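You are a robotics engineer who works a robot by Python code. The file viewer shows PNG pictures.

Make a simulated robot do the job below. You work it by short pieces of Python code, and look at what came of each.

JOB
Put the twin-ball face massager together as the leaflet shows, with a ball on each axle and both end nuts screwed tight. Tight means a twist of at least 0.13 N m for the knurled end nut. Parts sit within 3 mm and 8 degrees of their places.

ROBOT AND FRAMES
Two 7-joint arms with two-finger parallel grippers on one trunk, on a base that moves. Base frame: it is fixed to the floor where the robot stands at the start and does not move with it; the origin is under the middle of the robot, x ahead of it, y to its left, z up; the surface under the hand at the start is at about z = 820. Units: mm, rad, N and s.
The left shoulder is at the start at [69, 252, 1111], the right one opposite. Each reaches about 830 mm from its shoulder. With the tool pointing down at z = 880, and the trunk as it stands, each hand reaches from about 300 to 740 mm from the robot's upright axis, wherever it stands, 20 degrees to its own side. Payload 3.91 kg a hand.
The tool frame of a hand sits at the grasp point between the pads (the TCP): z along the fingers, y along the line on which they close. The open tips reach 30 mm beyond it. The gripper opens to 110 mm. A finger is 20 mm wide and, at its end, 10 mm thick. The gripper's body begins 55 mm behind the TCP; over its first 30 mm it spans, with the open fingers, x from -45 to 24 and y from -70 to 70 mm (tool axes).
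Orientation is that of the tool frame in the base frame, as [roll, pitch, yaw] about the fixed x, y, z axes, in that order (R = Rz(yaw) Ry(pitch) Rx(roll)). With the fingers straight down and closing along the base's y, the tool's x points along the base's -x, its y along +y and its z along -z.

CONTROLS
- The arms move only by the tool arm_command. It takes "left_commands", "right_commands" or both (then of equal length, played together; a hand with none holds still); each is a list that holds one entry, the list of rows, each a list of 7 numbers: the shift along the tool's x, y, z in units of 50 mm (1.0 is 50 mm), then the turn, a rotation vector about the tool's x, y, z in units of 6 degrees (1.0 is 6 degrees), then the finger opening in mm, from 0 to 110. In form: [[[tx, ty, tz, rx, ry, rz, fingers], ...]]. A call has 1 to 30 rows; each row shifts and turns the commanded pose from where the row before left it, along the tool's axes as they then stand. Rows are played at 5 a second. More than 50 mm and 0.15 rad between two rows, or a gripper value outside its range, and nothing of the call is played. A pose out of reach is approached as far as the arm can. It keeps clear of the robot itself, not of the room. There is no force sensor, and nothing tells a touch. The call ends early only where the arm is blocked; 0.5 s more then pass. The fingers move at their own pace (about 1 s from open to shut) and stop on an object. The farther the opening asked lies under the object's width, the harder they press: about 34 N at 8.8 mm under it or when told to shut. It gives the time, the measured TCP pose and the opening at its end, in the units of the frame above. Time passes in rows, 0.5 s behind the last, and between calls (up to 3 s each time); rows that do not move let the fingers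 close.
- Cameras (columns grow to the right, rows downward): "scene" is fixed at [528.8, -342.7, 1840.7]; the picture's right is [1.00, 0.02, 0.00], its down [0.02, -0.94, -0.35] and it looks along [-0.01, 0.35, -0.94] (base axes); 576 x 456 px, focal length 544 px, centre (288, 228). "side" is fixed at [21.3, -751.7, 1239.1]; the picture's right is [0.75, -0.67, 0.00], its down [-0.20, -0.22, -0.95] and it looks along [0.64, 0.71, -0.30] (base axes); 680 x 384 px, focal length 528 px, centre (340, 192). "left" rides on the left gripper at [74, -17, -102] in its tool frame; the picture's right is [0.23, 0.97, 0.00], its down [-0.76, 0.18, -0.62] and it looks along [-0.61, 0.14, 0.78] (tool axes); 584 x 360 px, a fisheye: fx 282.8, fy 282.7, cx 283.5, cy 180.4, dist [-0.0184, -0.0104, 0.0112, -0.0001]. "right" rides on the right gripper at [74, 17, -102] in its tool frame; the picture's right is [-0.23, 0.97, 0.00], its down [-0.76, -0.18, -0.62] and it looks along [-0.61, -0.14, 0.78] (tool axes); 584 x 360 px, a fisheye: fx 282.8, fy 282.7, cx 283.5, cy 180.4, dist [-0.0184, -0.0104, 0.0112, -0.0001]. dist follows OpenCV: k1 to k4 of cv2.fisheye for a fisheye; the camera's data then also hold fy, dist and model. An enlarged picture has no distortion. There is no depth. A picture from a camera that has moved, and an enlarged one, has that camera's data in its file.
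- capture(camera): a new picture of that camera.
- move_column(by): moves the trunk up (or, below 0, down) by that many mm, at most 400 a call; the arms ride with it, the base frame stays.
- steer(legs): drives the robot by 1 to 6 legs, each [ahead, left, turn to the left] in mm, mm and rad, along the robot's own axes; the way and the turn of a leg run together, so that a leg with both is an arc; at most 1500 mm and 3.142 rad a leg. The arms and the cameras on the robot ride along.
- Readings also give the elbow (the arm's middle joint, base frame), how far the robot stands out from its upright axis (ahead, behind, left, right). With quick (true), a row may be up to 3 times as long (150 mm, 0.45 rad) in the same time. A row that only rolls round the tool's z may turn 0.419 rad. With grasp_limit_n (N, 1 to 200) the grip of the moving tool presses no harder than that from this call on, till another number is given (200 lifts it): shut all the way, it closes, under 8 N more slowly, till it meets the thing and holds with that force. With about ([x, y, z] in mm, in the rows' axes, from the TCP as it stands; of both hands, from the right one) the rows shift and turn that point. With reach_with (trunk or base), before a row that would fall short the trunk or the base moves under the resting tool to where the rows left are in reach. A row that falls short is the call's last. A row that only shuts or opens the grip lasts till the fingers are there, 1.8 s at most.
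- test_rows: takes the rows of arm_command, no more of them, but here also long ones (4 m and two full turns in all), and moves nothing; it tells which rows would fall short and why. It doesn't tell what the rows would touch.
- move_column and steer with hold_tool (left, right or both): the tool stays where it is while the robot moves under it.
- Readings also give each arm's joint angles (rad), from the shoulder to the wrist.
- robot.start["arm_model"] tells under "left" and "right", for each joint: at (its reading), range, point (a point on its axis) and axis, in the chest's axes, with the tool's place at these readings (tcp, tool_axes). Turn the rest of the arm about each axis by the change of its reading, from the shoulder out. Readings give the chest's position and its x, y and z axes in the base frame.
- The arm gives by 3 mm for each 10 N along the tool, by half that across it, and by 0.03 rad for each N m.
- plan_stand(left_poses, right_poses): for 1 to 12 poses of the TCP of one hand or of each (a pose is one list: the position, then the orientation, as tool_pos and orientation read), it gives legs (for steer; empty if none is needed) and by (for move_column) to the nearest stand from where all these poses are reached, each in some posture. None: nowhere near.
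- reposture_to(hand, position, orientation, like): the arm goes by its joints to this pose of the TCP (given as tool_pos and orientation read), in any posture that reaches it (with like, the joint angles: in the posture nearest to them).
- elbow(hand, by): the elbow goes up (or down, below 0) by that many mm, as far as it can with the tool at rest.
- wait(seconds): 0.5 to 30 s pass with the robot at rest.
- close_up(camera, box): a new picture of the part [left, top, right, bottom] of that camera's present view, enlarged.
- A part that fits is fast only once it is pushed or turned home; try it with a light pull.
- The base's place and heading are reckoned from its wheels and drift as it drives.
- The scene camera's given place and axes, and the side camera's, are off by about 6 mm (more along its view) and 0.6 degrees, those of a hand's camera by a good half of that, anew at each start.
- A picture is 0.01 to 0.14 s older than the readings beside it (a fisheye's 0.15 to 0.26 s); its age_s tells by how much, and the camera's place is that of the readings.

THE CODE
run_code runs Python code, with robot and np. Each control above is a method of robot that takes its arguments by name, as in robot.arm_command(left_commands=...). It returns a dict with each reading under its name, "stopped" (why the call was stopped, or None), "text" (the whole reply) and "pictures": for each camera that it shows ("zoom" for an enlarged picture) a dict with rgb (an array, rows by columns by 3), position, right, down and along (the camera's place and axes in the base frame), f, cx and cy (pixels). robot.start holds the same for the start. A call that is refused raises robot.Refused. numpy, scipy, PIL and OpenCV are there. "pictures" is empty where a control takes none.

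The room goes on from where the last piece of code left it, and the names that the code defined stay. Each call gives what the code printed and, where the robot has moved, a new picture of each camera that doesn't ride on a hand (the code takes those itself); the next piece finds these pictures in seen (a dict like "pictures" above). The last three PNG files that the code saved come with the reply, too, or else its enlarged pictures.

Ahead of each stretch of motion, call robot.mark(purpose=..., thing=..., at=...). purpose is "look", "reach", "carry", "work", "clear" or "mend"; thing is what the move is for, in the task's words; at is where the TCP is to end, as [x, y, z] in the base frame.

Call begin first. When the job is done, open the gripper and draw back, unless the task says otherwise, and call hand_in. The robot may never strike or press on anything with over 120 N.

Request:
begin()

```text
The code runs in /workdir/runs/start0.
time_s: 0.0
left_tool_pos: [414.1, 125.2, 1182.8]
left_orientation: [3.141, 0.0, -3.139]
left_width: 109.7
left_joint angles: [2.484, 0.525, -1.255, 1.772, 2.059, -1.977, 1.408]
left_elbow: [347.2, 394.5, 1239.8]
right_tool_pos: [456.8, -359.3, 1091.6]
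right_orientation: [-3.141, 0.0, 3.141]
right_width: 110.1
right_joint angles: [0.045, 2.217, 0.627, 1.834, 2.138, -1.487, 0.583]
right_elbow: [186.3, -504.4, 1290.5]
trunk travel left (down, up): [-375.0, 139.0]
robot x, y, heading: [2.7, -0.4, -0.001]
stands out: [508.0, 300.0, 466.0, 588.0]
chest position: [51.7, -0.5, 1119.5]
chest axes: [[0.8749, 0.0, -0.4843], [0.0, 1.0, 0.0], [0.4843, 0.0, 0.8749]]
at 0 s; pictures: scene, side
```

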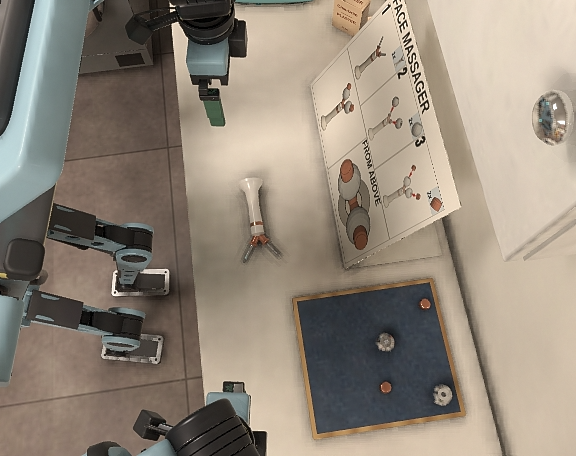

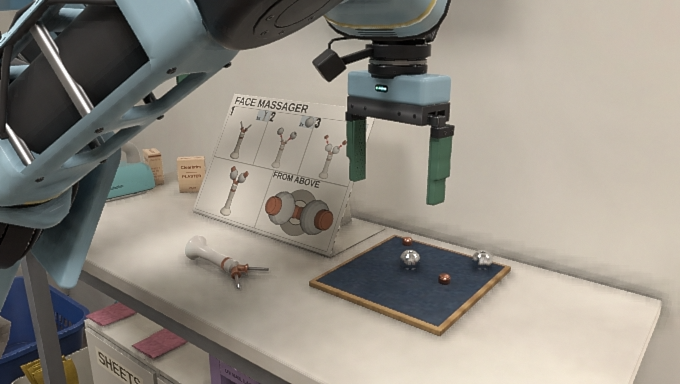

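```python
from PIL import Image
import cv2, json
print(robot.start.keys())
print(robot.start["arm_model"])
def save(p,name):
    Image.fromarray(np.asarray(p['rgb']).astype(np.uint8)).save(name)
def cu(cam,box,name):
    r=robot.close_up(camera=cam,box=box)
    p=r['pictures']['zoom']; save(p,name); return p
z1=cu('side',[185,85,385,265],'a.png')
z2=cu('scene',[300,0,470,280],'b.png')
z3=cu('scene',[210,165,310,275],'c.png')
print({k:(v if k!='rgb' else v.shape) for k,v in z1.items()})
print({k:(v if k!='rgb' else v.shape) for k,v in robot.start['pictures']['scene'].items()})
```

```text
dict_keys(['stopped', 'text', 'time_s', 'left_tool_pos', 'left_orientation', 'left_width', 'left_joint angles', 'left_elbow', 'right_tool_pos', 'right_orientation', 'right_width', 'right_joint angles', 'right_elbow', 'trunk travel left (down, up)', 'robot x, y, heading', 'stands out', 'chest position', 'chest axes', 'pictures', 'arm_model'])
{'left': {'at': [2.4843, 0.52552, -1.25524, 1.77238, 2.05949, -1.97693, 1.40918], 'range': [[-1.15192, 2.96706], [-0.40143, 2.56563], [-2.56563, 2.56563], [0.03491, 2.51327], [-2.86234, 2.86234], [-2.00713, 2.00713], [-3.00197, 3.00197]], 'point': [[20.0, 182.0, 0.0], [20.0, 252.0, 0.0], [72.8, 302.1, 68.4], [197.2, 394.3, 244.9], [207.0, 315.0, 309.6], [194.3, 125.7, 397.1], [220.9, 125.7, 348.9]], 'axis': [[0.0, -1.0, 0.0], [-0.7917, 0.0, 0.6109], [-0.5285, -0.5016, -0.6849], [0.8477, -0.2685, -0.4574], [0.0612, 0.9061, -0.4186], [-0.8632, -0.1625, -0.478], [-0.4846, 0.0009, 0.8748]], 'slides': [False, False, False, False, False, False, False], 'tcp': [286.3, 125.6, 230.9], 'tool_axes': [[-0.8748, -0.0016, -0.4845], [-0.001, 1.0, -0.0015], [0.4846, -0.0009, -0.8748]]}, 'right': {'at': [0.04468, 2.21709, 0.62622, 1.83417, 2.13855, -1.4865, 0.58294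], 'range': [[-1.15192, 2.96706], [-0.40143, 2.56563], [-2.56563, 2.56563], [0.03491, 2.51327], [-2.86234, 2.86234], [-2.00713, 2.00713], [-3.00197, 3.00197]], 'point': [[20.0, -182.0, 0.0], [20.0, -252.0, 0.0], [17.3, -331.7, 60.1], [34.7, -507.1, 215.4], [115.6, -473.5, 269.1], [276.1, -358.9, 338.0], [302.8, -358.9, 289.9]], 'axis': [[0.0, -1.0, 0.0], [-0.999, 0.0, -0.0447], [-0.0269, -0.7983, 0.6017], [-0.6145, 0.488, 0.6199], [0.7683, 0.5486, 0.3297], [0.4815, -0.8348, 0.267], [0.4849, 0.0, -0.8746]], 'slides': [False, False, False, False, False, False, False], 'tcp': [368.2, -358.9, 171.8], 'tool_axes': [[-0.8746, -0.0001, -0.4849], [-0.0001, 1.0, -0.0001], [0.4849, 0.0, -0.8746]]}}
{'position': array([  21.3, -751.7, 1239.1]), 'right': array([ 0.746, -0.666,  0.   ]), 'down': array([-0.199 , -0.2229, -0.9543]), 'along': array([ 0.6356,  0.7119, -0.2988]), 'f': 1125.4, 'cx': 457.3, 'cy': 228.3, 'age_s': 0.072, 'rgb': (384, 680, 3)}
{'position': array([ 528.8, -342.7, 1840.7]), 'right': array([0.9997, 0.0245, 0.    ]), 'down': array([ 0.023 , -0.9379, -0.3461]), 'along': array([-0.0085,  0.346 , -0.9382]), 'f': 543.8, 'cx': 288.0, 'cy': 228.0, 'age_s': 0.081, 'rgb': (456, 576, 3)}
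at 0 s; pictures: a.png, b.png, c.png
```

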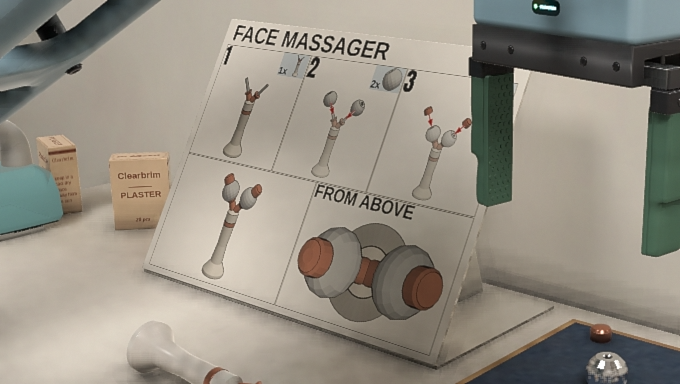

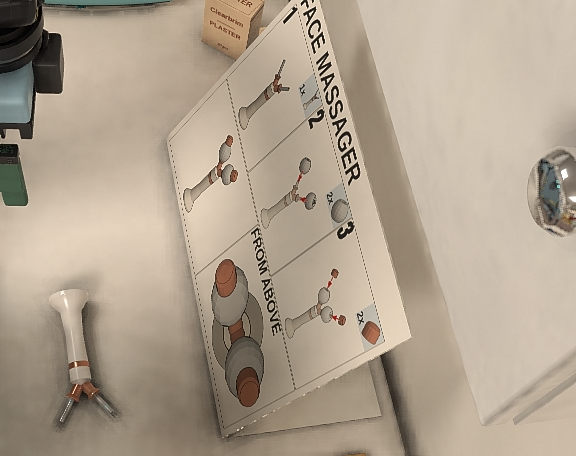

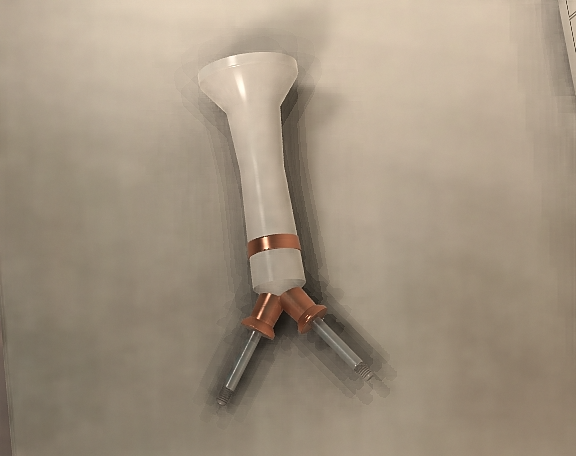

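```python
z4=cu('scene',[365,285,465,415],'a.png')
z5=cu('side',[390,225,505,295],'b.png')
z6=cu('side',[175,225,285,300],'c.png')
```

```text
at 0 s; pictures: a.png, b.png, c.png
```

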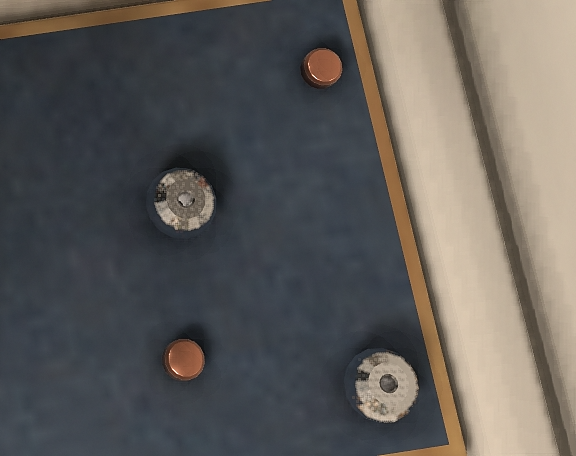

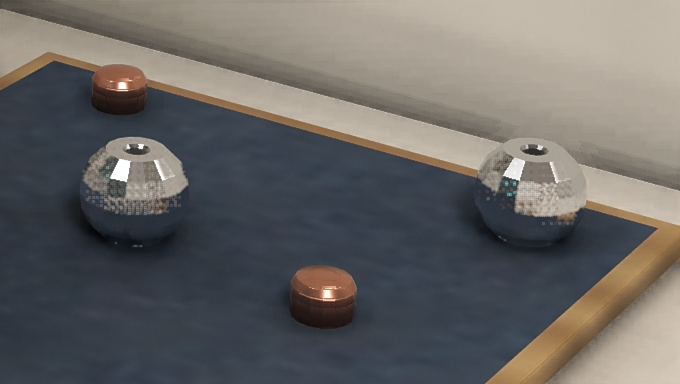

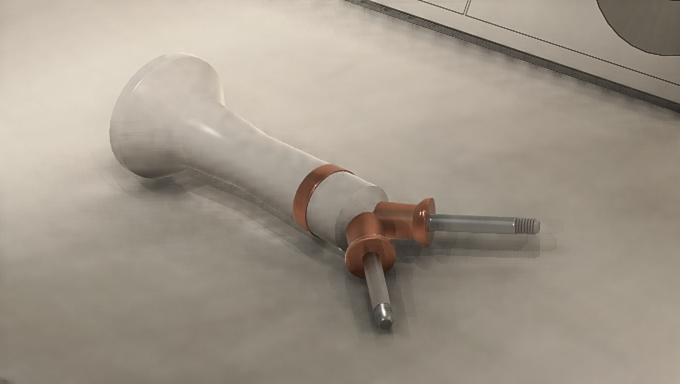

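```python
z7=cu('side',[220,100,360,190],'a.png')
z8=cu('side',[200,160,350,255],'b.png')
z9=cu('scene',[365,85,455,225],'c.png')
```

```text
at 0 s; pictures: a.png, b.png, c.png
```

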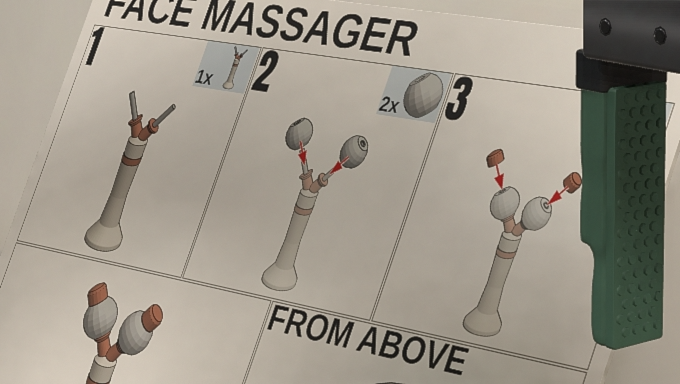

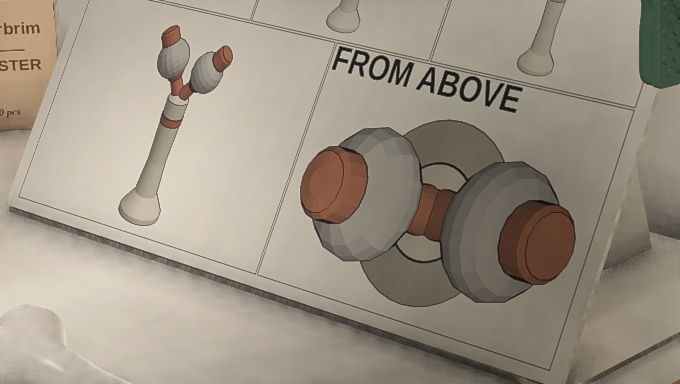

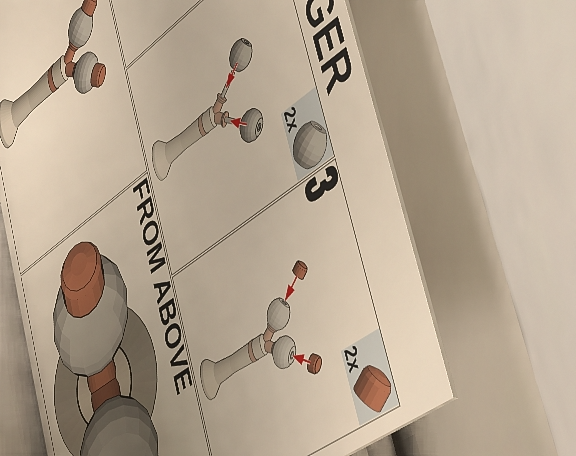

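```python
from scipy.spatial.transform import Rotation as Rot
def cap(cam,name=None):
    r=robot.capture(camera=cam); p=r['pictures'][cam]
    if name: save(p,name)
    return p
L0=cap('left','a.png'); R0=cap('right','b.png')
print({k:(v if k!='rgb' else v.shape) for k,v in L0.items()})
print({k:(v if k!='rgb' else v.shape) for k,v in R0.items()})
def ray(p,u,v):
    if p.get('dist') is not None and 'fish' in str(p.get('model','')):
        K=np.array([[p['f'],0,p['cx']],[0,p.get('fy',p['f']),p['cy']],[0,0,1.]])
        q=cv2.fisheye.undistortPoints(np.array([[[u,v]]],float),K,np.array(p['dist'],float))[0,0]
        x,y=q
    else:
        x=(u-p['cx'])/p['f']; y=(v-p['cy'])/p['f']
    d=x*np.array(p['right'])+y*np.array(p['down'])+np.array(p['along'])
    return np.array(p['position'],float), d/np.linalg.norm(d)
def proj(p,X):
    d=np.asarray(X,float)-p['position']
    c=np.stack([d@p['right'],d@p['down'],d@p['along']],-1)
    if p.get('dist') is not None and 'fish' in str(p.get('model','')):
        K=np.array([[p['f'],0,p['cx']],[0,p.get('fy',p['f']),p['cy']],[0,0,1.]])
        o=cv2.fisheye.projectPoints(c.reshape(-1,1,3),np.zeros(3),np.zeros(3),K,np.array(p['dist'],float))[0]
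        return o.reshape(c.shape[:-1]+(2,))
    return np.stack([p['cx']+p['f']*c[...,0]/c[...,2],p['cy']+p['f']*c[...,1]/c[...,2]],-1)
def tri(*rays):
    A=np.zeros((3,3));b=np.zeros(3)
    for o,d in rays:
        M=np.eye(3)-np.outer(d,d);A+=M;b+=M@o
    X=np.linalg.solve(A,b)
    return X,[round(float(np.linalg.norm(np.cross(X-o,d))),2) for o,d in rays]
def onz(p,u,v,z):
    o,d=ray(p,u,v); return o+d*(z-o[2])/d[2]
np.set_printoptions(precision=2,suppress=True)
print('ball1 top',tri(ray(z4,185.5,199.5),ray(z5,137,148.5)))
print('ball2 top',tri(ray(z4,389,383),ray(z5,534,149.5)))
print('nut1 top',tri(ray(z4,184.5,358),ray(z5,323,277)))
print('nut2 top',tri(ray(z4,323,66),ray(z5,120,73)))
print('tipA',tri(ray(z3,220,405),ray(z6,386,324)))
print('tipB',tri(ray(z3,374,379),ray(z6,539,226)))
print('collarA',tri(ray(z3,258,331),ray(z6,372,257)))
print('collarB',tri(ray(z3,315,320),ray(z6,429,222)))
```

```text
{'position': array([ 339.8,  108.1, 1285. ]), 'right': array([-2.279e-01,  9.737e-01,  8.000e-04]), 'down': array([0.7612, 0.1777, 0.6236]), 'along': array([ 0.607 ,  0.1428, -0.7817]), 'f': 282.8, 'cx': 283.5, 'cy': 180.4, 'fy': 282.7, 'dist': array([-0.0184, -0.0104,  0.0112, -0.0001]), 'model': 'fisheye', 'age_s': 0.177, 'rgb': (360, 584, 3)}
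{'position': array([ 382.9, -342.7, 1193.5]), 'right': array([ 2.283e-01,  9.736e-01, -2.000e-04]), 'down': array([ 0.76  , -0.178 ,  0.6252]), 'along': array([ 0.6086, -0.1428, -0.7805]), 'f': 282.8, 'cx': 283.5, 'cy': 180.4, 'fy': 282.7, 'dist': array([-0.0184, -0.0104,  0.0112, -0.0001]), 'model': 'fisheye', 'age_s': 0.175, 'rgb': (360, 584, 3)}
ball1 top (array([ 698.28, -189.22,  853.45]), [3.95, 3.95])
ball2 top (array([ 795.61, -276.18,  853.37]), [4.57, 4.57])
nut1 top (array([ 698.01, -266.07,  835.75]), [3.9, 3.9])
nut2 top (array([ 777.41, -113.72,  835.08]), [4.25, 4.25])
tipA (array([432.12, -37.48, 814.72]), [2.44, 2.44])
tipB (array([504.02, -24.33, 822.47]), [3.66, 3.66])
collarA (array([448.75,  -1.98, 820.59]), [2.55, 2.55])
collarB (array([475.64,   3.56, 823.2 ]), [2.85, 2.85])
at 0 s; pictures: a.png, b.png
```

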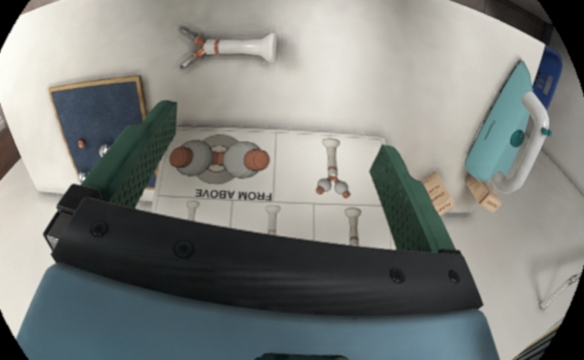

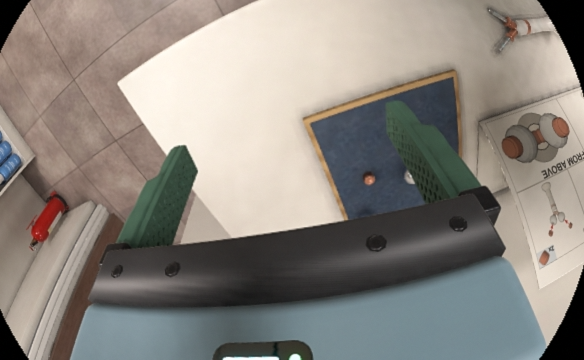

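```python
zl=cu('left',[165,10,290,85],'a.png')
zr=cu('right',[475,0,570,65],'b.png')
zr2=cu('right',[330,150,430,215],'c.png')
print({k:(v if k!='rgb' else v.shape) for k,v in zl.items()})
print(robot.start['text'])
```

```text
{'position': array([ 339.8,  108.1, 1285. ]), 'right': array([-0.23,  0.97,  0.  ]), 'down': array([0.76, 0.18, 0.62]), 'along': array([ 0.61,  0.14, -0.78]), 'f': 1060.7, 'cx': 555.6, 'cy': 878.3, 'age_s': 0.177, 'rgb': (584, 584, 3)}
time_s: 0.0
left_tool_pos: [414.1, 125.2, 1182.8]
left_orientation: [3.141, 0.0, -3.139]
left_width: 109.7
left_joint angles: [2.484, 0.525, -1.255, 1.772, 2.059, -1.977, 1.408]
left_elbow: [347.2, 394.5, 1239.8]
right_tool_pos: [456.8, -359.3, 1091.6]
right_orientation: [-3.141, 0.0, 3.141]
right_width: 110.1
right_joint angles: [0.045, 2.217, 0.627, 1.834, 2.138, -1.487, 0.583]
right_elbow: [186.3, -504.4, 1290.5]
trunk travel left (down, up): [-375.0, 139.0]
robot x, y, heading: [2.7, -0.4, -0.001]
stands out: [508.0, 300.0, 466.0, 588.0]
chest position: [51.7, -0.5, 1119.5]
chest axes: [[0.8749, 0.0, -0.4843], [0.0, 1.0, 0.0], [0.4843, 0.0, 0.8749]]
at 0 s; pictures: a.png, b.png, c.png
```

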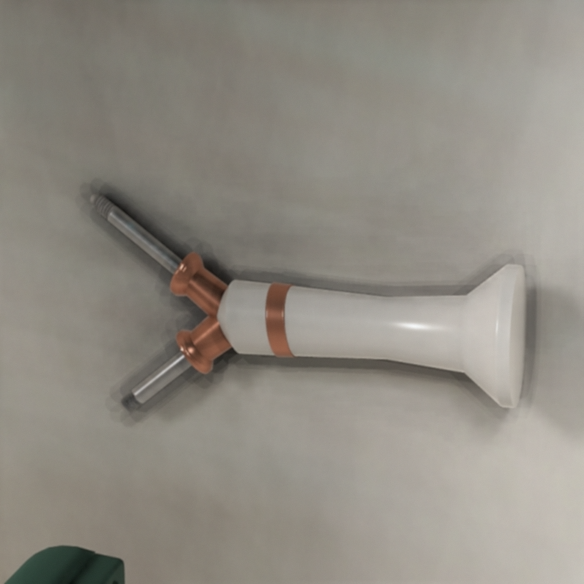

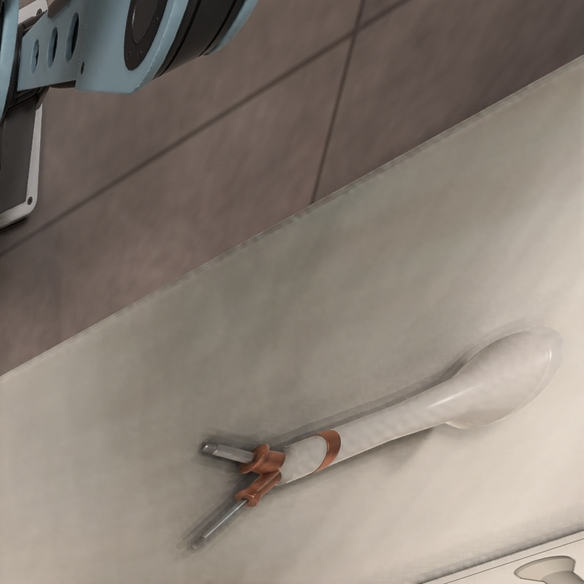

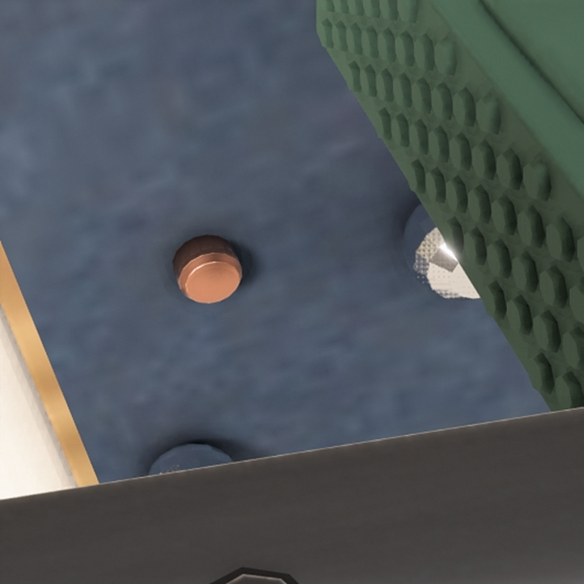

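```python
np.set_printoptions(precision=3,suppress=True,linewidth=150)
print('tipA',tri(ray(z3,220,405),ray(z6,386,324),ray(zl,93,198),ray(zr,203,448)))
print('tipB',tri(ray(z3,374,379),ray(z6,539,226),ray(zl,125,406),ray(zr,193,546)))
print('nut1',tri(ray(z4,184.5,358),ray(z5,323,277),ray(zr2,211,281)))
print('nut1 sc,r',tri(ray(z4,184.5,358),ray(zr2,211,281)))
print('tipA l r',tri(ray(zl,93,198),ray(zr,203,448)))
print('tipB l r',tri(ray(zl,125,406),ray(zr,193,546)))
print('tipA sc l r',tri(ray(z3,220,405),ray(zl,93,198),ray(zr,203,448)))
a=cu('scene',[285,270,480,445],'a.png'); b=cu('side',[300,225,520,345],'b.png'); c=cu('right',[295,55,475,225],'c.png')
zt_sc,zt_si,zt_r=a,b,c
```

```text
tipA (array([428.973, -43.508, 820.492]), [6.23, 2.93, 5.19, 0.68])
tipB (array([498.871, -30.756, 827.984]), [8.35, 2.86, 5.47, 2.14])
nut1 (array([ 697.469, -266.58 ,  835.119]), [3.93, 4.05, 1.54])
nut1 sc,r (array([ 701.33 , -267.504,  828.965]), [1.18, 1.18])
tipA l r (array([426.952, -46.223, 824.188]), [2.06, 2.06])
tipB l r (array([494.772, -33.707, 832.029]), [0.8, 0.8])
tipA sc l r (array([429.726, -44.269, 822.841]), [5.78, 5.2, 0.63])
at 0 s; pictures: a.png, b.png, c.png
```

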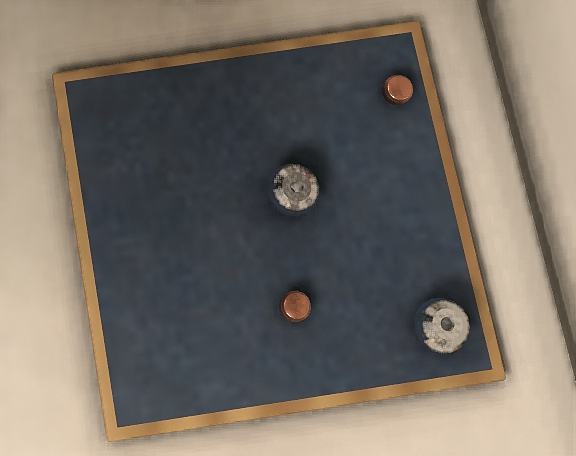

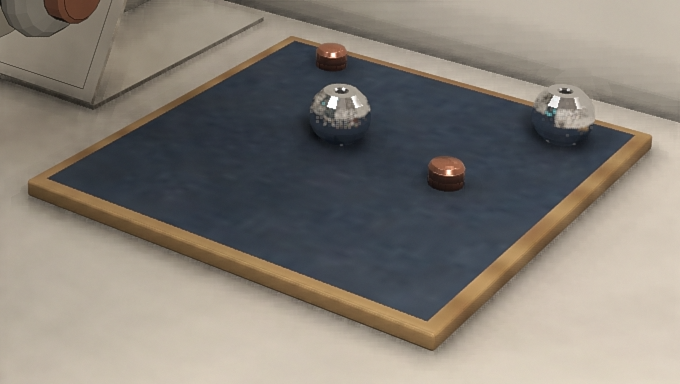

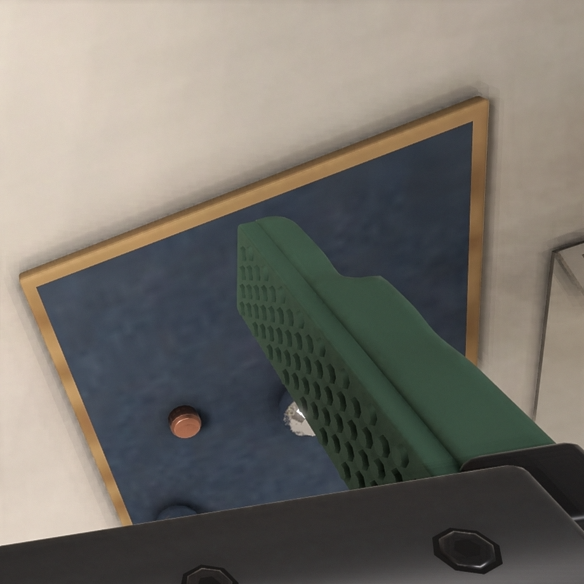

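```python
zt_l=cu('left',[40,65,180,195],'a.png')
zlf_l=cu('left',[150,115,400,230],'b.png')
zf_si=cu('side',[335,95,465,215],'c.png')
```

```text
at 0 s; pictures: a.png, b.png, c.png
```

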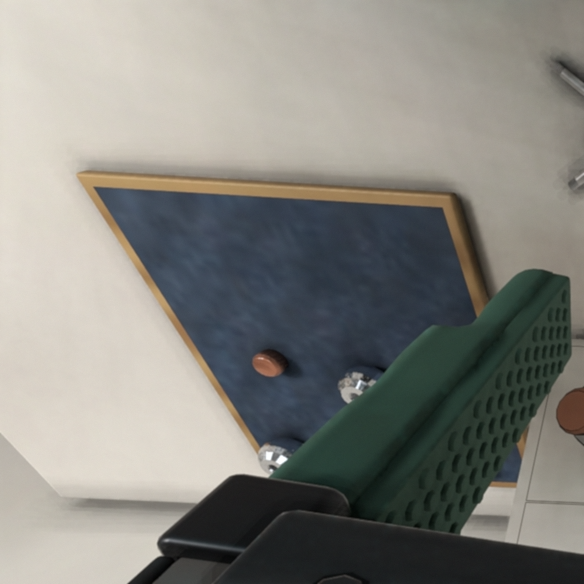

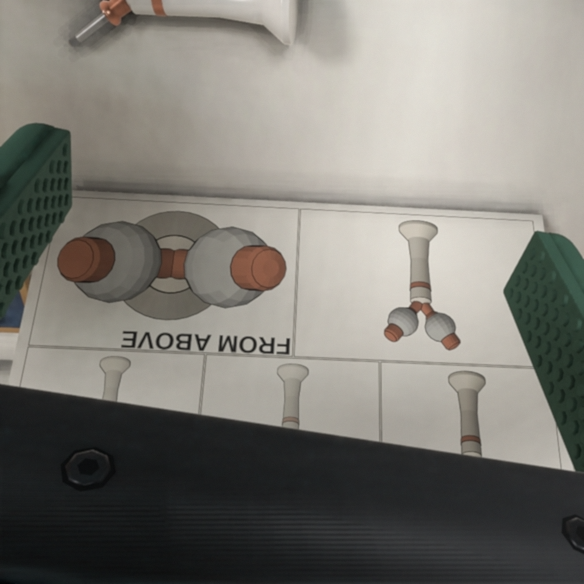

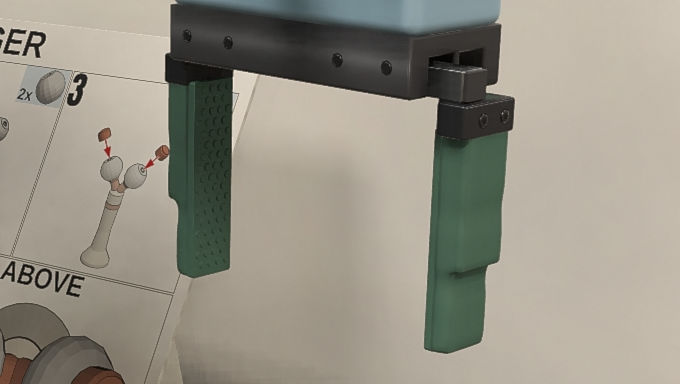

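```python
from scipy.optimize import least_squares
CAMS=['scene','side','left','right']
CAL={c:np.zeros(6) for c in CAMS}   # local shift (mm), local rotvec (rad)
def corr(p,cam,cal=None):
    e=(cal or CAL)[cam]
    M=np.stack([p['right'],p['down'],p['along']],1).astype(float)
    U,_,Vt=np.linalg.svd(M); M=U@Vt
    M2=M@Rot.from_rotvec(e[3:]).as_matrix()
    q=dict(p); q['position']=np.array(p['position'],float)+M@e[:3]
    q['right'],q['down'],q['along']=M2.T
    return q
OBS=[]
def ob(name,cam,p,u,v,s=1.0): OBS.append((name,cam,p,u,v,s))
for n,l in {'T1':[('scene',zt_sc,65.5,82),('side',zt_si,48,178.5),('right',zt_r,473,121),('left',zt_l,443,208)],
 'T2':[('scene',zt_sc,117.5,427),('side',zt_si,427.5,321),('right',zt_r,36,287),('left',zt_l,94,187)],
 'T3':[('scene',zt_sc,493,369),('side',zt_si,634,135)],
 'T4':[('scene',zt_sc,411,32),('side',zt_si,293,41.5)],
 'nut1':[('scene',z4,184.5,358),('side',z5,323,277),('right',zr2,211,281),('left',zt_l,266,364)],
 'nut2':[('scene',z4,323,66),('side',z5,120,73)],
 'ball1':[('scene',z4,185.5,199.5),('side',z5,137,148.5)],
 'ball2':[('scene',z4,389,383),('side',z5,534,149.5)],
 }.items():
    for c,p,u,v in l: ob(n,c,p,u,v,1.0)
for n,l in {'tipA':[('scene',z3,220,405),('side',z6,386,324),('left',zl,93,198),('right',zr,203,448)],
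 'tipB':[('scene',z3,374,379),('side',z6,539,226),('left',zl,125,406),('right',zr,193,546)]}.items():
    for c,p,u,v in l: ob(n,c,p,u,v,2.5)
KNOWN={}
def pose(r,h):
    return np.array(r[h+'_tool_pos'],float), Rot.from_euler('xyz',r[h+'_orientation']).as_matrix()
P,R=pose(robot.start,'right')
KNOWN['rf+']=(P+R@[0,55,30],1.5); ob('rf+','side',zf_si,210,273,2); 
KNOWN['rf-']=(P+R@[0,-65,30],1.5); ob('rf-','side',zf_si,461,349,2)
PTS={}
EXTRA=[]
def solve(verbose=True):
    global CAL
    names=sorted({o[0] for o in OBS})
    x0=[CAL[c] for c in CAMS]
    for n in names:
        if n in PTS: x0.append(PTS[n])
        elif n in KNOWN: x0.append(KNOWN[n][0])
        else: x0.append(tri(*[ray(corr(o[2],o[1]),o[3],o[4]) for o in OBS if o[0]==n])[0])
    x0=np.concatenate(x0)
    def un(x):
        return {c:x[6*i:6*i+6] for i,c in enumerate(CAMS)},{n:x[24+3*i:27+3*i] for i,n in enumerate(names)}
    def f(x):
        cal,pts=un(x); r=[]
        for n,c,p,u,v,s in OBS:
            r+=list((proj(corr(p,c,cal),pts[n])-[u,v])/s)
        for c in CAMS:
            k=1 if c in('scene','side') else .55
            r+=list(cal[c][:3]/(np.array([4,4,7])*k))+list(cal[c][3:]/(np.radians(.45)*k))
        for n,(X,s) in KNOWN.items():
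            if n in pts: r+=list((pts[n]-X)/s)
        for g in EXTRA: r+=list(g(pts))
        return np.array(r)
    s=least_squares(f,x0,x_scale='jac')
    CAL,pts=un(s.x); PTS.update(pts)
    if verbose:
        cov=np.linalg.inv(s.jac.T@s.jac); sd=np.sqrt(np.diag(cov))
        for c in CAMS: print(c,CAL[c][:3],np.degrees(CAL[c][3:]))
        for i,n in enumerate(names):
            print(n,pts[n],'sd',sd[24+3*i:27+3*i].round(1),[ (o[1][:2],(proj(corr(o[2],o[1]),pts[n])-[o[3],o[4]]).round(1).tolist()) for o in OBS if o[0]==n])
        print('cost',s.cost)
EXTRA.append(lambda p:[(p['T1'][2]-p[k][2])/.2 for k in('T2','T3','T4')]+[(p['nut1'][2]-p['nut2'][2])/.2,(p['ball1'][2]-p['ball2'][2])/.2])
solve()
```

```text
scene [-0.366  1.867  8.05 ] [-0.094 -0.386 -0.183]
side [-0.175 -2.916 -2.114] [-0.033  0.229 -0.012]
left [0.821 1.047 0.456] [-0.333  0.118 -0.035]
right [-1.069  0.726 -0.198] [-0.089 -0.047  0.018]
T1 [ 533.827 -119.669  828.927] sd [1.9 1.8 2. ] [('sc', [0.3, 0.1]), ('si', [-0.6, -0.6]), ('ri', [-0.3, 0.4]), ('le', [0.1, -0.7])]
T2 [ 573.892 -350.541  828.971] sd [2.  1.6 2. ] [('sc', [0.5, 0.1]), ('si', [0.2, -0.3]), ('ri', [-0.7, -0.5]), ('le', [0.8, -0.6])]
T3 [ 824.459 -306.27   828.925] sd [2.9 2.  2. ] [('sc', [-0.4, -0.5]), ('si', [0.6, -0.1])]
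T4 [783.305 -75.31  828.904] sd [2.8 2.2 2. ] [('sc', [-0.6, -0.3]), ('si', [0.6, -0.4])]
ball1 [ 692.053 -194.273  859.346] sd [2.3 1.8 1.9] [('sc', [0.2, -0.2]), ('si', [-0.0, 0.4])]
ball2 [ 788.196 -280.261  859.303] sd [2.6 1.9 1.9] [('sc', [-0.2, 0.2]), ('si', [0.0, -0.4])]
nut1 [ 691.788 -270.309  841.591] sd [2.3 1.7 2. ] [('sc', [-0.3, 0.4]), ('si', [-0.3, 0.4]), ('ri', [0.5, 0.1]), ('le', [-0.9, 1.5])]
nut2 [ 769.591 -120.18   841.624] sd [2.6 2.  2. ] [('sc', [0.5, 0.2]), ('si', [-0.4, 0.4])]
rf+ [ 456.477 -303.976 1061.558] sd [1.3 1.3 1.1] [('si', [0.3, -0.0])]
rf- [ 456.714 -424.507 1061.181] sd [1.3 1.3 1.1] [('si', [-0.1, -0.3])]
tipA [429.029 -44.902 821.472] sd [1.9 1.9 2.2] [('sc', [1.7, 0.3]), ('si', [0.6, 0.1]), ('le', [-0.1, -0.2]), ('ri', [0.6, -2.3])]
tipB [498.865 -32.175 829.727] sd [2.  2.  2.2] [('sc', [-2.3, -1.0]), ('si', [0.5, 0.5]), ('le', [-0.1, 0.7]), ('ri', [-0.2, 1.8])]
cost 10.05192723232192
at 0 s; pictures: none, as the robot has not moved
```

```python
def C(p,c): return corr(p,c)
def size(p,c,X,px):
    q=C(p,c); d=X-q['position']; z=d@q['along']
    return px*z/q['f']
print('ball d',size(z5,'side',PTS['ball1']-[0,0,15],109),size(z4,'scene',PTS['ball1']-[0,0,15],70))
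print('nut d',size(z5,'side',PTS['nut1'],67),size(z4,'scene',PTS['nut1'],41))
print('hole d',size(z5,'side',PTS['ball1'],28),size(z4,'scene',PTS['ball2'],19))
cz3,cz6,czl,czr=C(z3,'scene'),C(z6,'side'),C(zl,'left'),C(zr,'right')
def plane(p,a,b):
    o,d1=ray(p,*a);_,d2=ray(p,*b);n=np.cross(d1,d2);n/=np.linalg.norm(n);return n,n@o
def line_from(planes):
    N=np.array([p[0] for p in planes]);d=np.array([p[1] for p in planes])
    u=np.linalg.svd(N)[2][-1]
    X=np.linalg.lstsq(np.vstack([N,u]),np.r_[d,0],rcond=None)[0]
    return X,u
def on_line(L,r):
    X,u=L;o,d=r
    t=np.linalg.lstsq(np.stack([u,-d],1),o-X,rcond=None)[0]
    return X+u*t[0]
H=line_from([plane(cz3,(256,112),(277,270)),plane(czl,(250,318),(460,334)),plane(cz6,(215,142),(345,208))])
A=line_from([plane(cz3,(256,335),(222,402)),plane(czl,(178,268),(96,200)),plane(cz6,(373,260),(384,320))])
B=line_from([plane(cz3,(319,323),(371,377)),plane(czl,(185,360),(128,403)),plane(cz6,(435,222),(536,226))])
print(H,A,B)
for n,uv in {'foot':(513,336),'neck':(464,334),'mid':(392,328),'band':(279,320),'top':(232,317)}.items():
    print(n,on_line(H,ray(czl,*uv)))
for n,uv in {'foot':(248,72),'neck':(255,111),'band':(274,246),'top':(279,283)}.items():
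    print(n,on_line(H,ray(cz3,*uv)))
print('A col',on_line(A,ray(czl,181,271)),'thread',on_line(A,ray(czl,108,212)),'tip',on_line(A,ray(czl,92,197)))
print('B col',on_line(B,ray(cz6,430,222)),'thread',on_line(B,ray(cz6,515,225)),'tip',on_line(B,ray(cz6,540,226)))
print('angles',[np.degrees(np.arccos(abs(a[1]@b[1]))) for a,b in((H,A),(H,B),(A,B))])
X=on_line(H,ray(cz3,274,246))
print('d band',size(z3,'scene',X,53),'neck',size(z3,'scene',on_line(H,ray(cz3,255,111)),54),'foot',size(z3,'scene',on_line(H,ray(cz3,248,72)),100), 'axle',size(z6,'side',PTS['tipB'],17))
```

```text
ball d 35.54889418557153 35.814254101158696
nut d 20.618009511755275 20.469890063875845
hole d 9.08837990681307 9.271707506060855
(array([453.704,  13.062, 832.784]), array([-0.174,  0.982,  0.079])) (array([ 314.407, -287.422,  778.789]), array([0.42 , 0.893, 0.16 ])) (array([244.414, 226.567, 834.205]), array([-0.701,  0.713,  0.012]))
foot [435.54  115.729 841.07 ]
neck [438.801  97.296 839.583]
mid [443.616  70.083 837.386]
band [451.207  27.175 833.923]
top [454.38    9.243 832.476]
foot [435.244 117.4   841.205]
neck [438.766  97.496 839.599]
band [450.633  30.421 834.185]
top [453.814  12.441 832.734]
A col [444.411 -11.087 828.315] thread [431.446 -38.646 823.375] tip [428.526 -44.852 822.263]
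B col [471.773  -4.869 830.449] thread [492.741 -26.212 830.102] tip [498.896 -32.478 830.001]
angles [np.float64(35.2665796346059), np.float64(34.63244812147625), np.float64(69.84751595965419)]
d band 25.07401254055792 neck 25.98288832119695 foot 48.35592554014899 axle 5.915011657200608
at 0 s; pictures: none, as the robot has not moved
```

```python
S0=C(robot.start['pictures']['scene'],'scene'); D0=C(robot.start['pictures']['side'],'side')
print('edge',onz(S0,172,30,820),onz(S0,188,228,820),onz(S0,203,390,820))
print('wall',onz(S0,445,255,820),onz(S0,500,450,820))
cz2=C(z2,'scene');cz1=C(z1,'side')
print('leaf bottom right',tri(ray(cz2,224,437),ray(cz1,436,366)))
print('leaf bottom left',tri(ray(cz2,167,140),ray(cz1,145,269)))
print('leaf top right',tri(ray(cz2,411,337),ray(C(zf_si,'side'),258,72)))
print('leaf foot back',tri(ray(cz2,381,415),ray(cz1,553,307)))
print('leaf top right on', [onz(cz2,411,337,z) for z in (980,1000,1020,1040)], [proj(D0,onz(cz2,411,337,z)) for z in (980,1000,1020,1040)])
def Rdown(az):  # tool down, tool x (camera side) pointing to azimuth az (deg)
    a=np.radians(az); x=np.array([np.cos(a),np.sin(a),0]); z=np.array([0,0,-1.]); return np.stack([x,np.cross(z,x),z],1)
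def eul(R): return Rot.from_matrix(R).as_euler('xyz').tolist()
def Rhold(az,roll):  # tool z horizontal to azimuth az, tool x up, rolled
    a=np.radians(az); z=np.array([np.cos(a),np.sin(a),0]); x=np.array([0,0,1.])
    return np.stack([x,np.cross(z,x),z],1)@Rot.from_euler('z',roll,degrees=True).as_matrix()
rp=[[692,-194,862]+eul(Rdown(180)),[788,-280,862]+eul(Rdown(180)),[692,-270,861]+eul(Rdown(180)),[770,-120,861]+eul(Rdown(270)),[520,-110,1060]+eul(Rdown(180)),[520,-110,1110]+eul(Rdown(180))]
lp=[[444,66,855]+eul(Rdown(280)),[500,-95,930]+eul(Rhold(-70,35)),[500,-95,930]+eul(Rhold(-70,-35))]
r=robot.plan_stand(left_poses=lp,right_poses=rp); print(r['text'])
r=robot.plan_stand(right_poses=rp); print(r['text'])
r=robot.plan_stand(left_poses=lp); print(r['text'])
```

```text
edge [231.773 505.556 820.   ] [313.563  24.12  820.   ] [ 369.211 -283.223  820.   ]
wall [818.925 -17.724 820.   ] [ 889.036 -367.113  820.   ]
leaf bottom right (array([625.877, -51.104, 822.453]), [0.38, 0.38])
leaf bottom left (array([552.489, 359.522, 823.738]), [0.81, 0.81])
leaf top right (array([ 775.118,  -19.084, 1069.006]), [1.74, 1.74])
leaf foot back (array([813.454, -17.918, 820.422]), [0.31, 0.31])
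leaf top right on [array([805.161,  17.051, 980.   ]), array([ 798.668,    8.635, 1000.   ]), array([ 792.175,    0.219, 1020.   ]), array([ 785.683,   -8.197, 1040.   ])] [array([372.087, 155.534]), array([372.947, 147.439]), array([373.833, 139.104]), array([374.745, 130.521])]
legs: [[75.0, -75.0, 0.0], [0.0, 0.0, 0.524]]
by: -100.0
legs: [[75.0, -75.0, 0.0], [0.0, 0.0, 0.524]]
by: -100.0
legs: []
by: 0.0
at 0 s; pictures: scene, side
```

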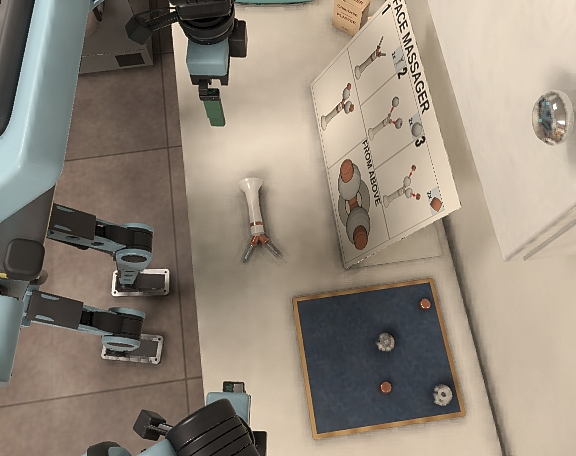

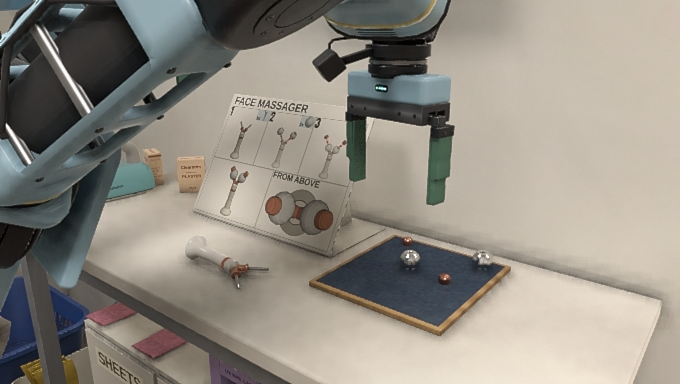

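```python
AM=robot.start['arm_model']
def chest(r): return np.array(r['chest position'],float),np.array(r['chest axes'],float).T
def fk(h,q,ch,full=False):
    m=AM[h]; Rm=np.eye(3); t=np.zeros(3); pts=[];axs=[]
    for i in range(7):
        p=np.array(m['point'][i]);a=np.array(m['axis'][i]);a=a/np.linalg.norm(a)
        pts.append(Rm@p+t);axs.append(Rm@a)
        Ri=Rot.from_rotvec(a*(q[i]-m['at'][i])).as_matrix()
        t=Rm@(p-Ri@p)+t; Rm=Rm@Ri
    P=Rm@np.array(m['tcp'])+t; R=Rm@np.array(m['tool_axes']).T
    c,Rc=ch
    if full: return c+Rc@P,Rc@R,[c+Rc@p for p in pts],[Rc@a for a in axs]
    return c+Rc@P,Rc@R
ch0=chest(robot.start)
for h in('left','right'):
    o=fk(h,robot.start[h+'_joint angles'],ch0,True);print(o[0],o[1].round(2).tolist(),o[2][1],o[2][3],o[2][5])
def ikstep(h,q,P,R,ch,n=30,center=0.0):
    rg=np.array(AM[h]['range']); q=np.array(q,float)
    for _ in range(n):
        p,Rr,pts,axs=fk(h,q,ch,True)
        e=np.r_[(P-p)/300,Rot.from_matrix(R@Rr.T).as_rotvec()]
        J=np.stack([np.r_[np.cross(a,p-o)/300,a] for o,a in zip(pts,axs)],1)
        Ji=J.T@np.linalg.inv(J@J.T+1e-4*np.eye(6))
        dq=Ji@e
        if center:
            s=(q-rg.mean(1))/((rg[:,1]-rg[:,0])/2)
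            g=-s**5; g[6]=0
            dq+=(np.eye(7)-Ji@J)@g*center
        q=np.clip(q+np.clip(dq,-.2,.2),rg[:,0],rg[:,1])
    p,Rr=fk(h,q,ch)
    return q,np.linalg.norm(P-p),np.linalg.norm(Rot.from_matrix(R@Rr.T).as_rotvec())
def interp(P0,R0,P1,R1,s):
    return P0+(P1-P0)*s, R0@Rot.from_rotvec(Rot.from_matrix(R0.T@R1).as_rotvec()*s).as_matrix()
def simpath(h,q,ch,ways):
    P,R=fk(h,q,ch); rg=np.array(AM[h]['range'])
    for nm,P1,R1 in ways:
        P1=np.array(P1,float); worst=0
        for s in np.linspace(0,1,9)[1:]:
            q,e,er=ikstep(h,q,*interp(P,R,P1,R1,s),ch,8,0.15); worst=max(worst,e)
        q,e,er=ikstep(h,q,P1,R1,ch,10,0)
        o=fk(h,q,ch,True)
        print(' ',nm,q.round(2),'err %.1f %.3f'%(e,er),'marg %.2f'%np.min(np.minimum(q-rg[:,0],rg[:,1]-q)),'elb',o[2][3].round(0),'sw %.0f'%np.linalg.norm(o[2][5]-o[2][1]))
        P,R=P1,R1
    return q
def moved(ch,dx,dy,th):
    Rz=Rot.from_euler('z',th).as_matrix(); return Rz@ch[0]+[dx,dy,0],Rz@ch[1]
for st in[(120,-20,0.175),(130,-40,0.175),(150,0,0)]:
    ch=moved(ch0,*st); print(st)
    simpath('right',robot.start['right_joint angles'],ch,[('b1',[692,-194,862],Rdown(190)),('asm',[540,-110,1100],Rdown(190)),('b2',[788,-280,862],Rdown(190)),('asm',[540,-110,1050],Rdown(190)),('n1',[692,-270,861],Rdown(190)),('n2',[770,-120,861],Rdown(190))])
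    simpath('left',robot.start['left_joint angles'],ch,[('g',[444,66,855],Rdown(280)),('up',[460,30,950],Rdown(280)),('h+',[510,-95,940],Rhold(-80,35)),('h-',[510,-95,940],Rhold(-80,-35))])
```

```text
[ 414.11   124.944 1182.841] [[-1.0, -0.0, 0.0], [-0.0, 1.0, -0.0], [-0.0, -0.0, -1.0]] [  69.198  251.5   1109.814] [ 342.938  393.645 1238.212] [ 414.082  125.051 1372.805]
[ 457.114 -359.417 1091.852] [[-1.0, -0.0, 0.0], [-0.0, 1.0, -0.0], [-0.0, -0.0, -1.0]] [  69.198 -252.5   1109.814] [ 186.303 -507.608 1291.185] [ 456.854 -359.34  1281.864]
(120, -20, 0.175)
  b1 [-0.73  2.41  0.91  1.7   1.79 -1.12  0.83] err 0.0 0.000 marg 0.16 elb [ 518. -415. 1180.] sw 468
  asm [-0.3   2.45  1.26  2.04  2.17 -1.51  1.23] err 0.0 0.000 marg 0.12 elb [ 466. -410. 1293.] sw 386
  b2 [-0.84  2.42  0.95  1.22  1.91 -1.2   0.38] err 0.0 0.000 marg 0.15 elb [ 526. -409. 1153.] sw 559
  asm [-0.37  2.44  1.2   2.12  2.07 -1.41  1.28] err 0.0 0.000 marg 0.13 elb [ 478. -410. 1276.] sw 365
  n1 [-0.65  2.25  0.81  1.72  1.78 -1.11  0.68] err 0.0 0.000 marg 0.31 elb [ 487. -460. 1181.] sw 464
  n2 [-0.98  2.57  1.22  1.24  1.75 -1.31  0.71] err 45.6 0.086 marg 0.00 elb [ 549. -361. 1125.] sw 556
  g [ 1.61  0.31 -1.36  2.17  1.22 -1.86  3.  ] err 0.2 0.329 marg 0.00 elb [420. 364. 968.] sw 353
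  up [ 2.45  0.19 -1.8   2.07  1.83 -1.27  3.  ] err 0.2 0.365 marg 0.00 elb [ 446.  327. 1224.] sw 380
  h+ [ 1.48  0.4  -1.48  1.98  1.51 -0.09  2.03] err 0.0 0.000 marg 0.53 elb [386. 387. 933.] sw 402
  h- [ 1.04  0.26 -1.01  1.98  1.4  -0.55  3.  ] err 0.0 0.078 marg 0.00 elb [312. 332. 836.] sw 402
(130, -40, 0.175)
  b1 [-0.74  2.44  0.93  1.73  1.77 -1.12  0.9 ] err 0.0 0.000 marg 0.13 elb [ 533. -426. 1179.] sw 461
  asm [-0.33  2.5   1.3   2.04  2.18 -1.5   1.3 ] err 0.0 0.000 marg 0.07 elb [ 485. -414. 1294.] sw 386
  b2 [-0.83  2.43  0.96  1.28  1.89 -1.2   0.45] err 0.0 0.000 marg 0.14 elb [ 537. -427. 1155.] sw 549
  asm [-0.4   2.49  1.25  2.12  2.07 -1.4   1.34] err 0.0 0.000 marg 0.08 elb [ 497. -413. 1277.] sw 365
  n1 [-0.66  2.27  0.83  1.76  1.76 -1.11  0.75] err 0.0 0.000 marg 0.29 elb [ 502. -475. 1182.] sw 454
  n2 [-0.99  2.57  1.26  1.27  1.72 -1.32  0.77] err 56.0 0.106 marg 0.00 elb [ 560. -380. 1121.] sw 551
  g [ 1.57  0.37 -1.34  2.24  1.22 -1.88  3.  ] err 0.2 0.320 marg 0.00 elb [418. 362. 962.] sw 334
  up [ 2.51  0.24 -1.85  2.14  1.85 -1.21  3.  ] err 0.2 0.359 marg 0.00 elb [ 444.  321. 1241.] sw 361
  h+ [ 1.49  0.47 -1.5   2.04  1.61 -0.07  1.93] err 0.0 0.000 marg 0.47 elb [387. 388. 939.] sw 386
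  h- [ 1.14  0.39 -1.12  2.04  1.47 -0.42  3.  ] err 0.0 0.106 marg 0.00 elb [332. 353. 860.] sw 386
(150, 0, 0)
  b1 [-0.82  2.56  1.05  1.64  1.76 -1.17  0.8 ] err 0.0 0.000 marg 0.00 elb [ 507. -413. 1166.] sw 480
  asm [-0.38  2.57  1.37  2.01  2.17 -1.51  1.19] err 2.8 0.010 marg 0.00 elb [ 452. -409. 1292.] sw 395
  b2 [-0.94  2.57  1.13  1.13  1.84 -1.28  0.35] err 14.7 0.028 marg 0.00 elb [ 512. -411. 1133.] sw 572
  asm [-0.46  2.57  1.32  2.09  2.06 -1.42  1.24] err 1.3 0.005 marg 0.00 elb [ 465. -409. 1272.] sw 374
  n1 [-0.76  2.41  0.95  1.66  1.78 -1.15  0.64] err 0.0 0.000 marg 0.15 elb [ 477. -456. 1172.] sw 477
  n2 [-1.06  2.57  1.38  1.24  1.63 -1.39  0.72] err 126.3 0.229 marg 0.00 elb [ 514. -409. 1104.] sw 555
  g [ 1.2   0.27 -1.06  2.39  0.96 -2.01  3.  ] err 47.5 0.479 marg 0.00 elb [441. 316. 868.] sw 290
  up [ 2.56  0.27 -1.88  2.26  1.85 -1.16  3.  ] err 0.6 0.604 marg 0.00 elb [ 514.  312. 1255.] sw 329
  h+ [ 1.    0.44 -1.06  2.19  0.94 -0.41  2.31] err 0.0 0.000 marg 0.32 elb [381. 368. 842.] sw 347
  h- [ 0.57  0.04 -0.59  2.19  1.08 -0.95  3.  ] err 0.0 0.013 marg 0.00 elb [264. 247. 779.] sw 348
at 0 s; pictures: none, as the robot has not moved
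```

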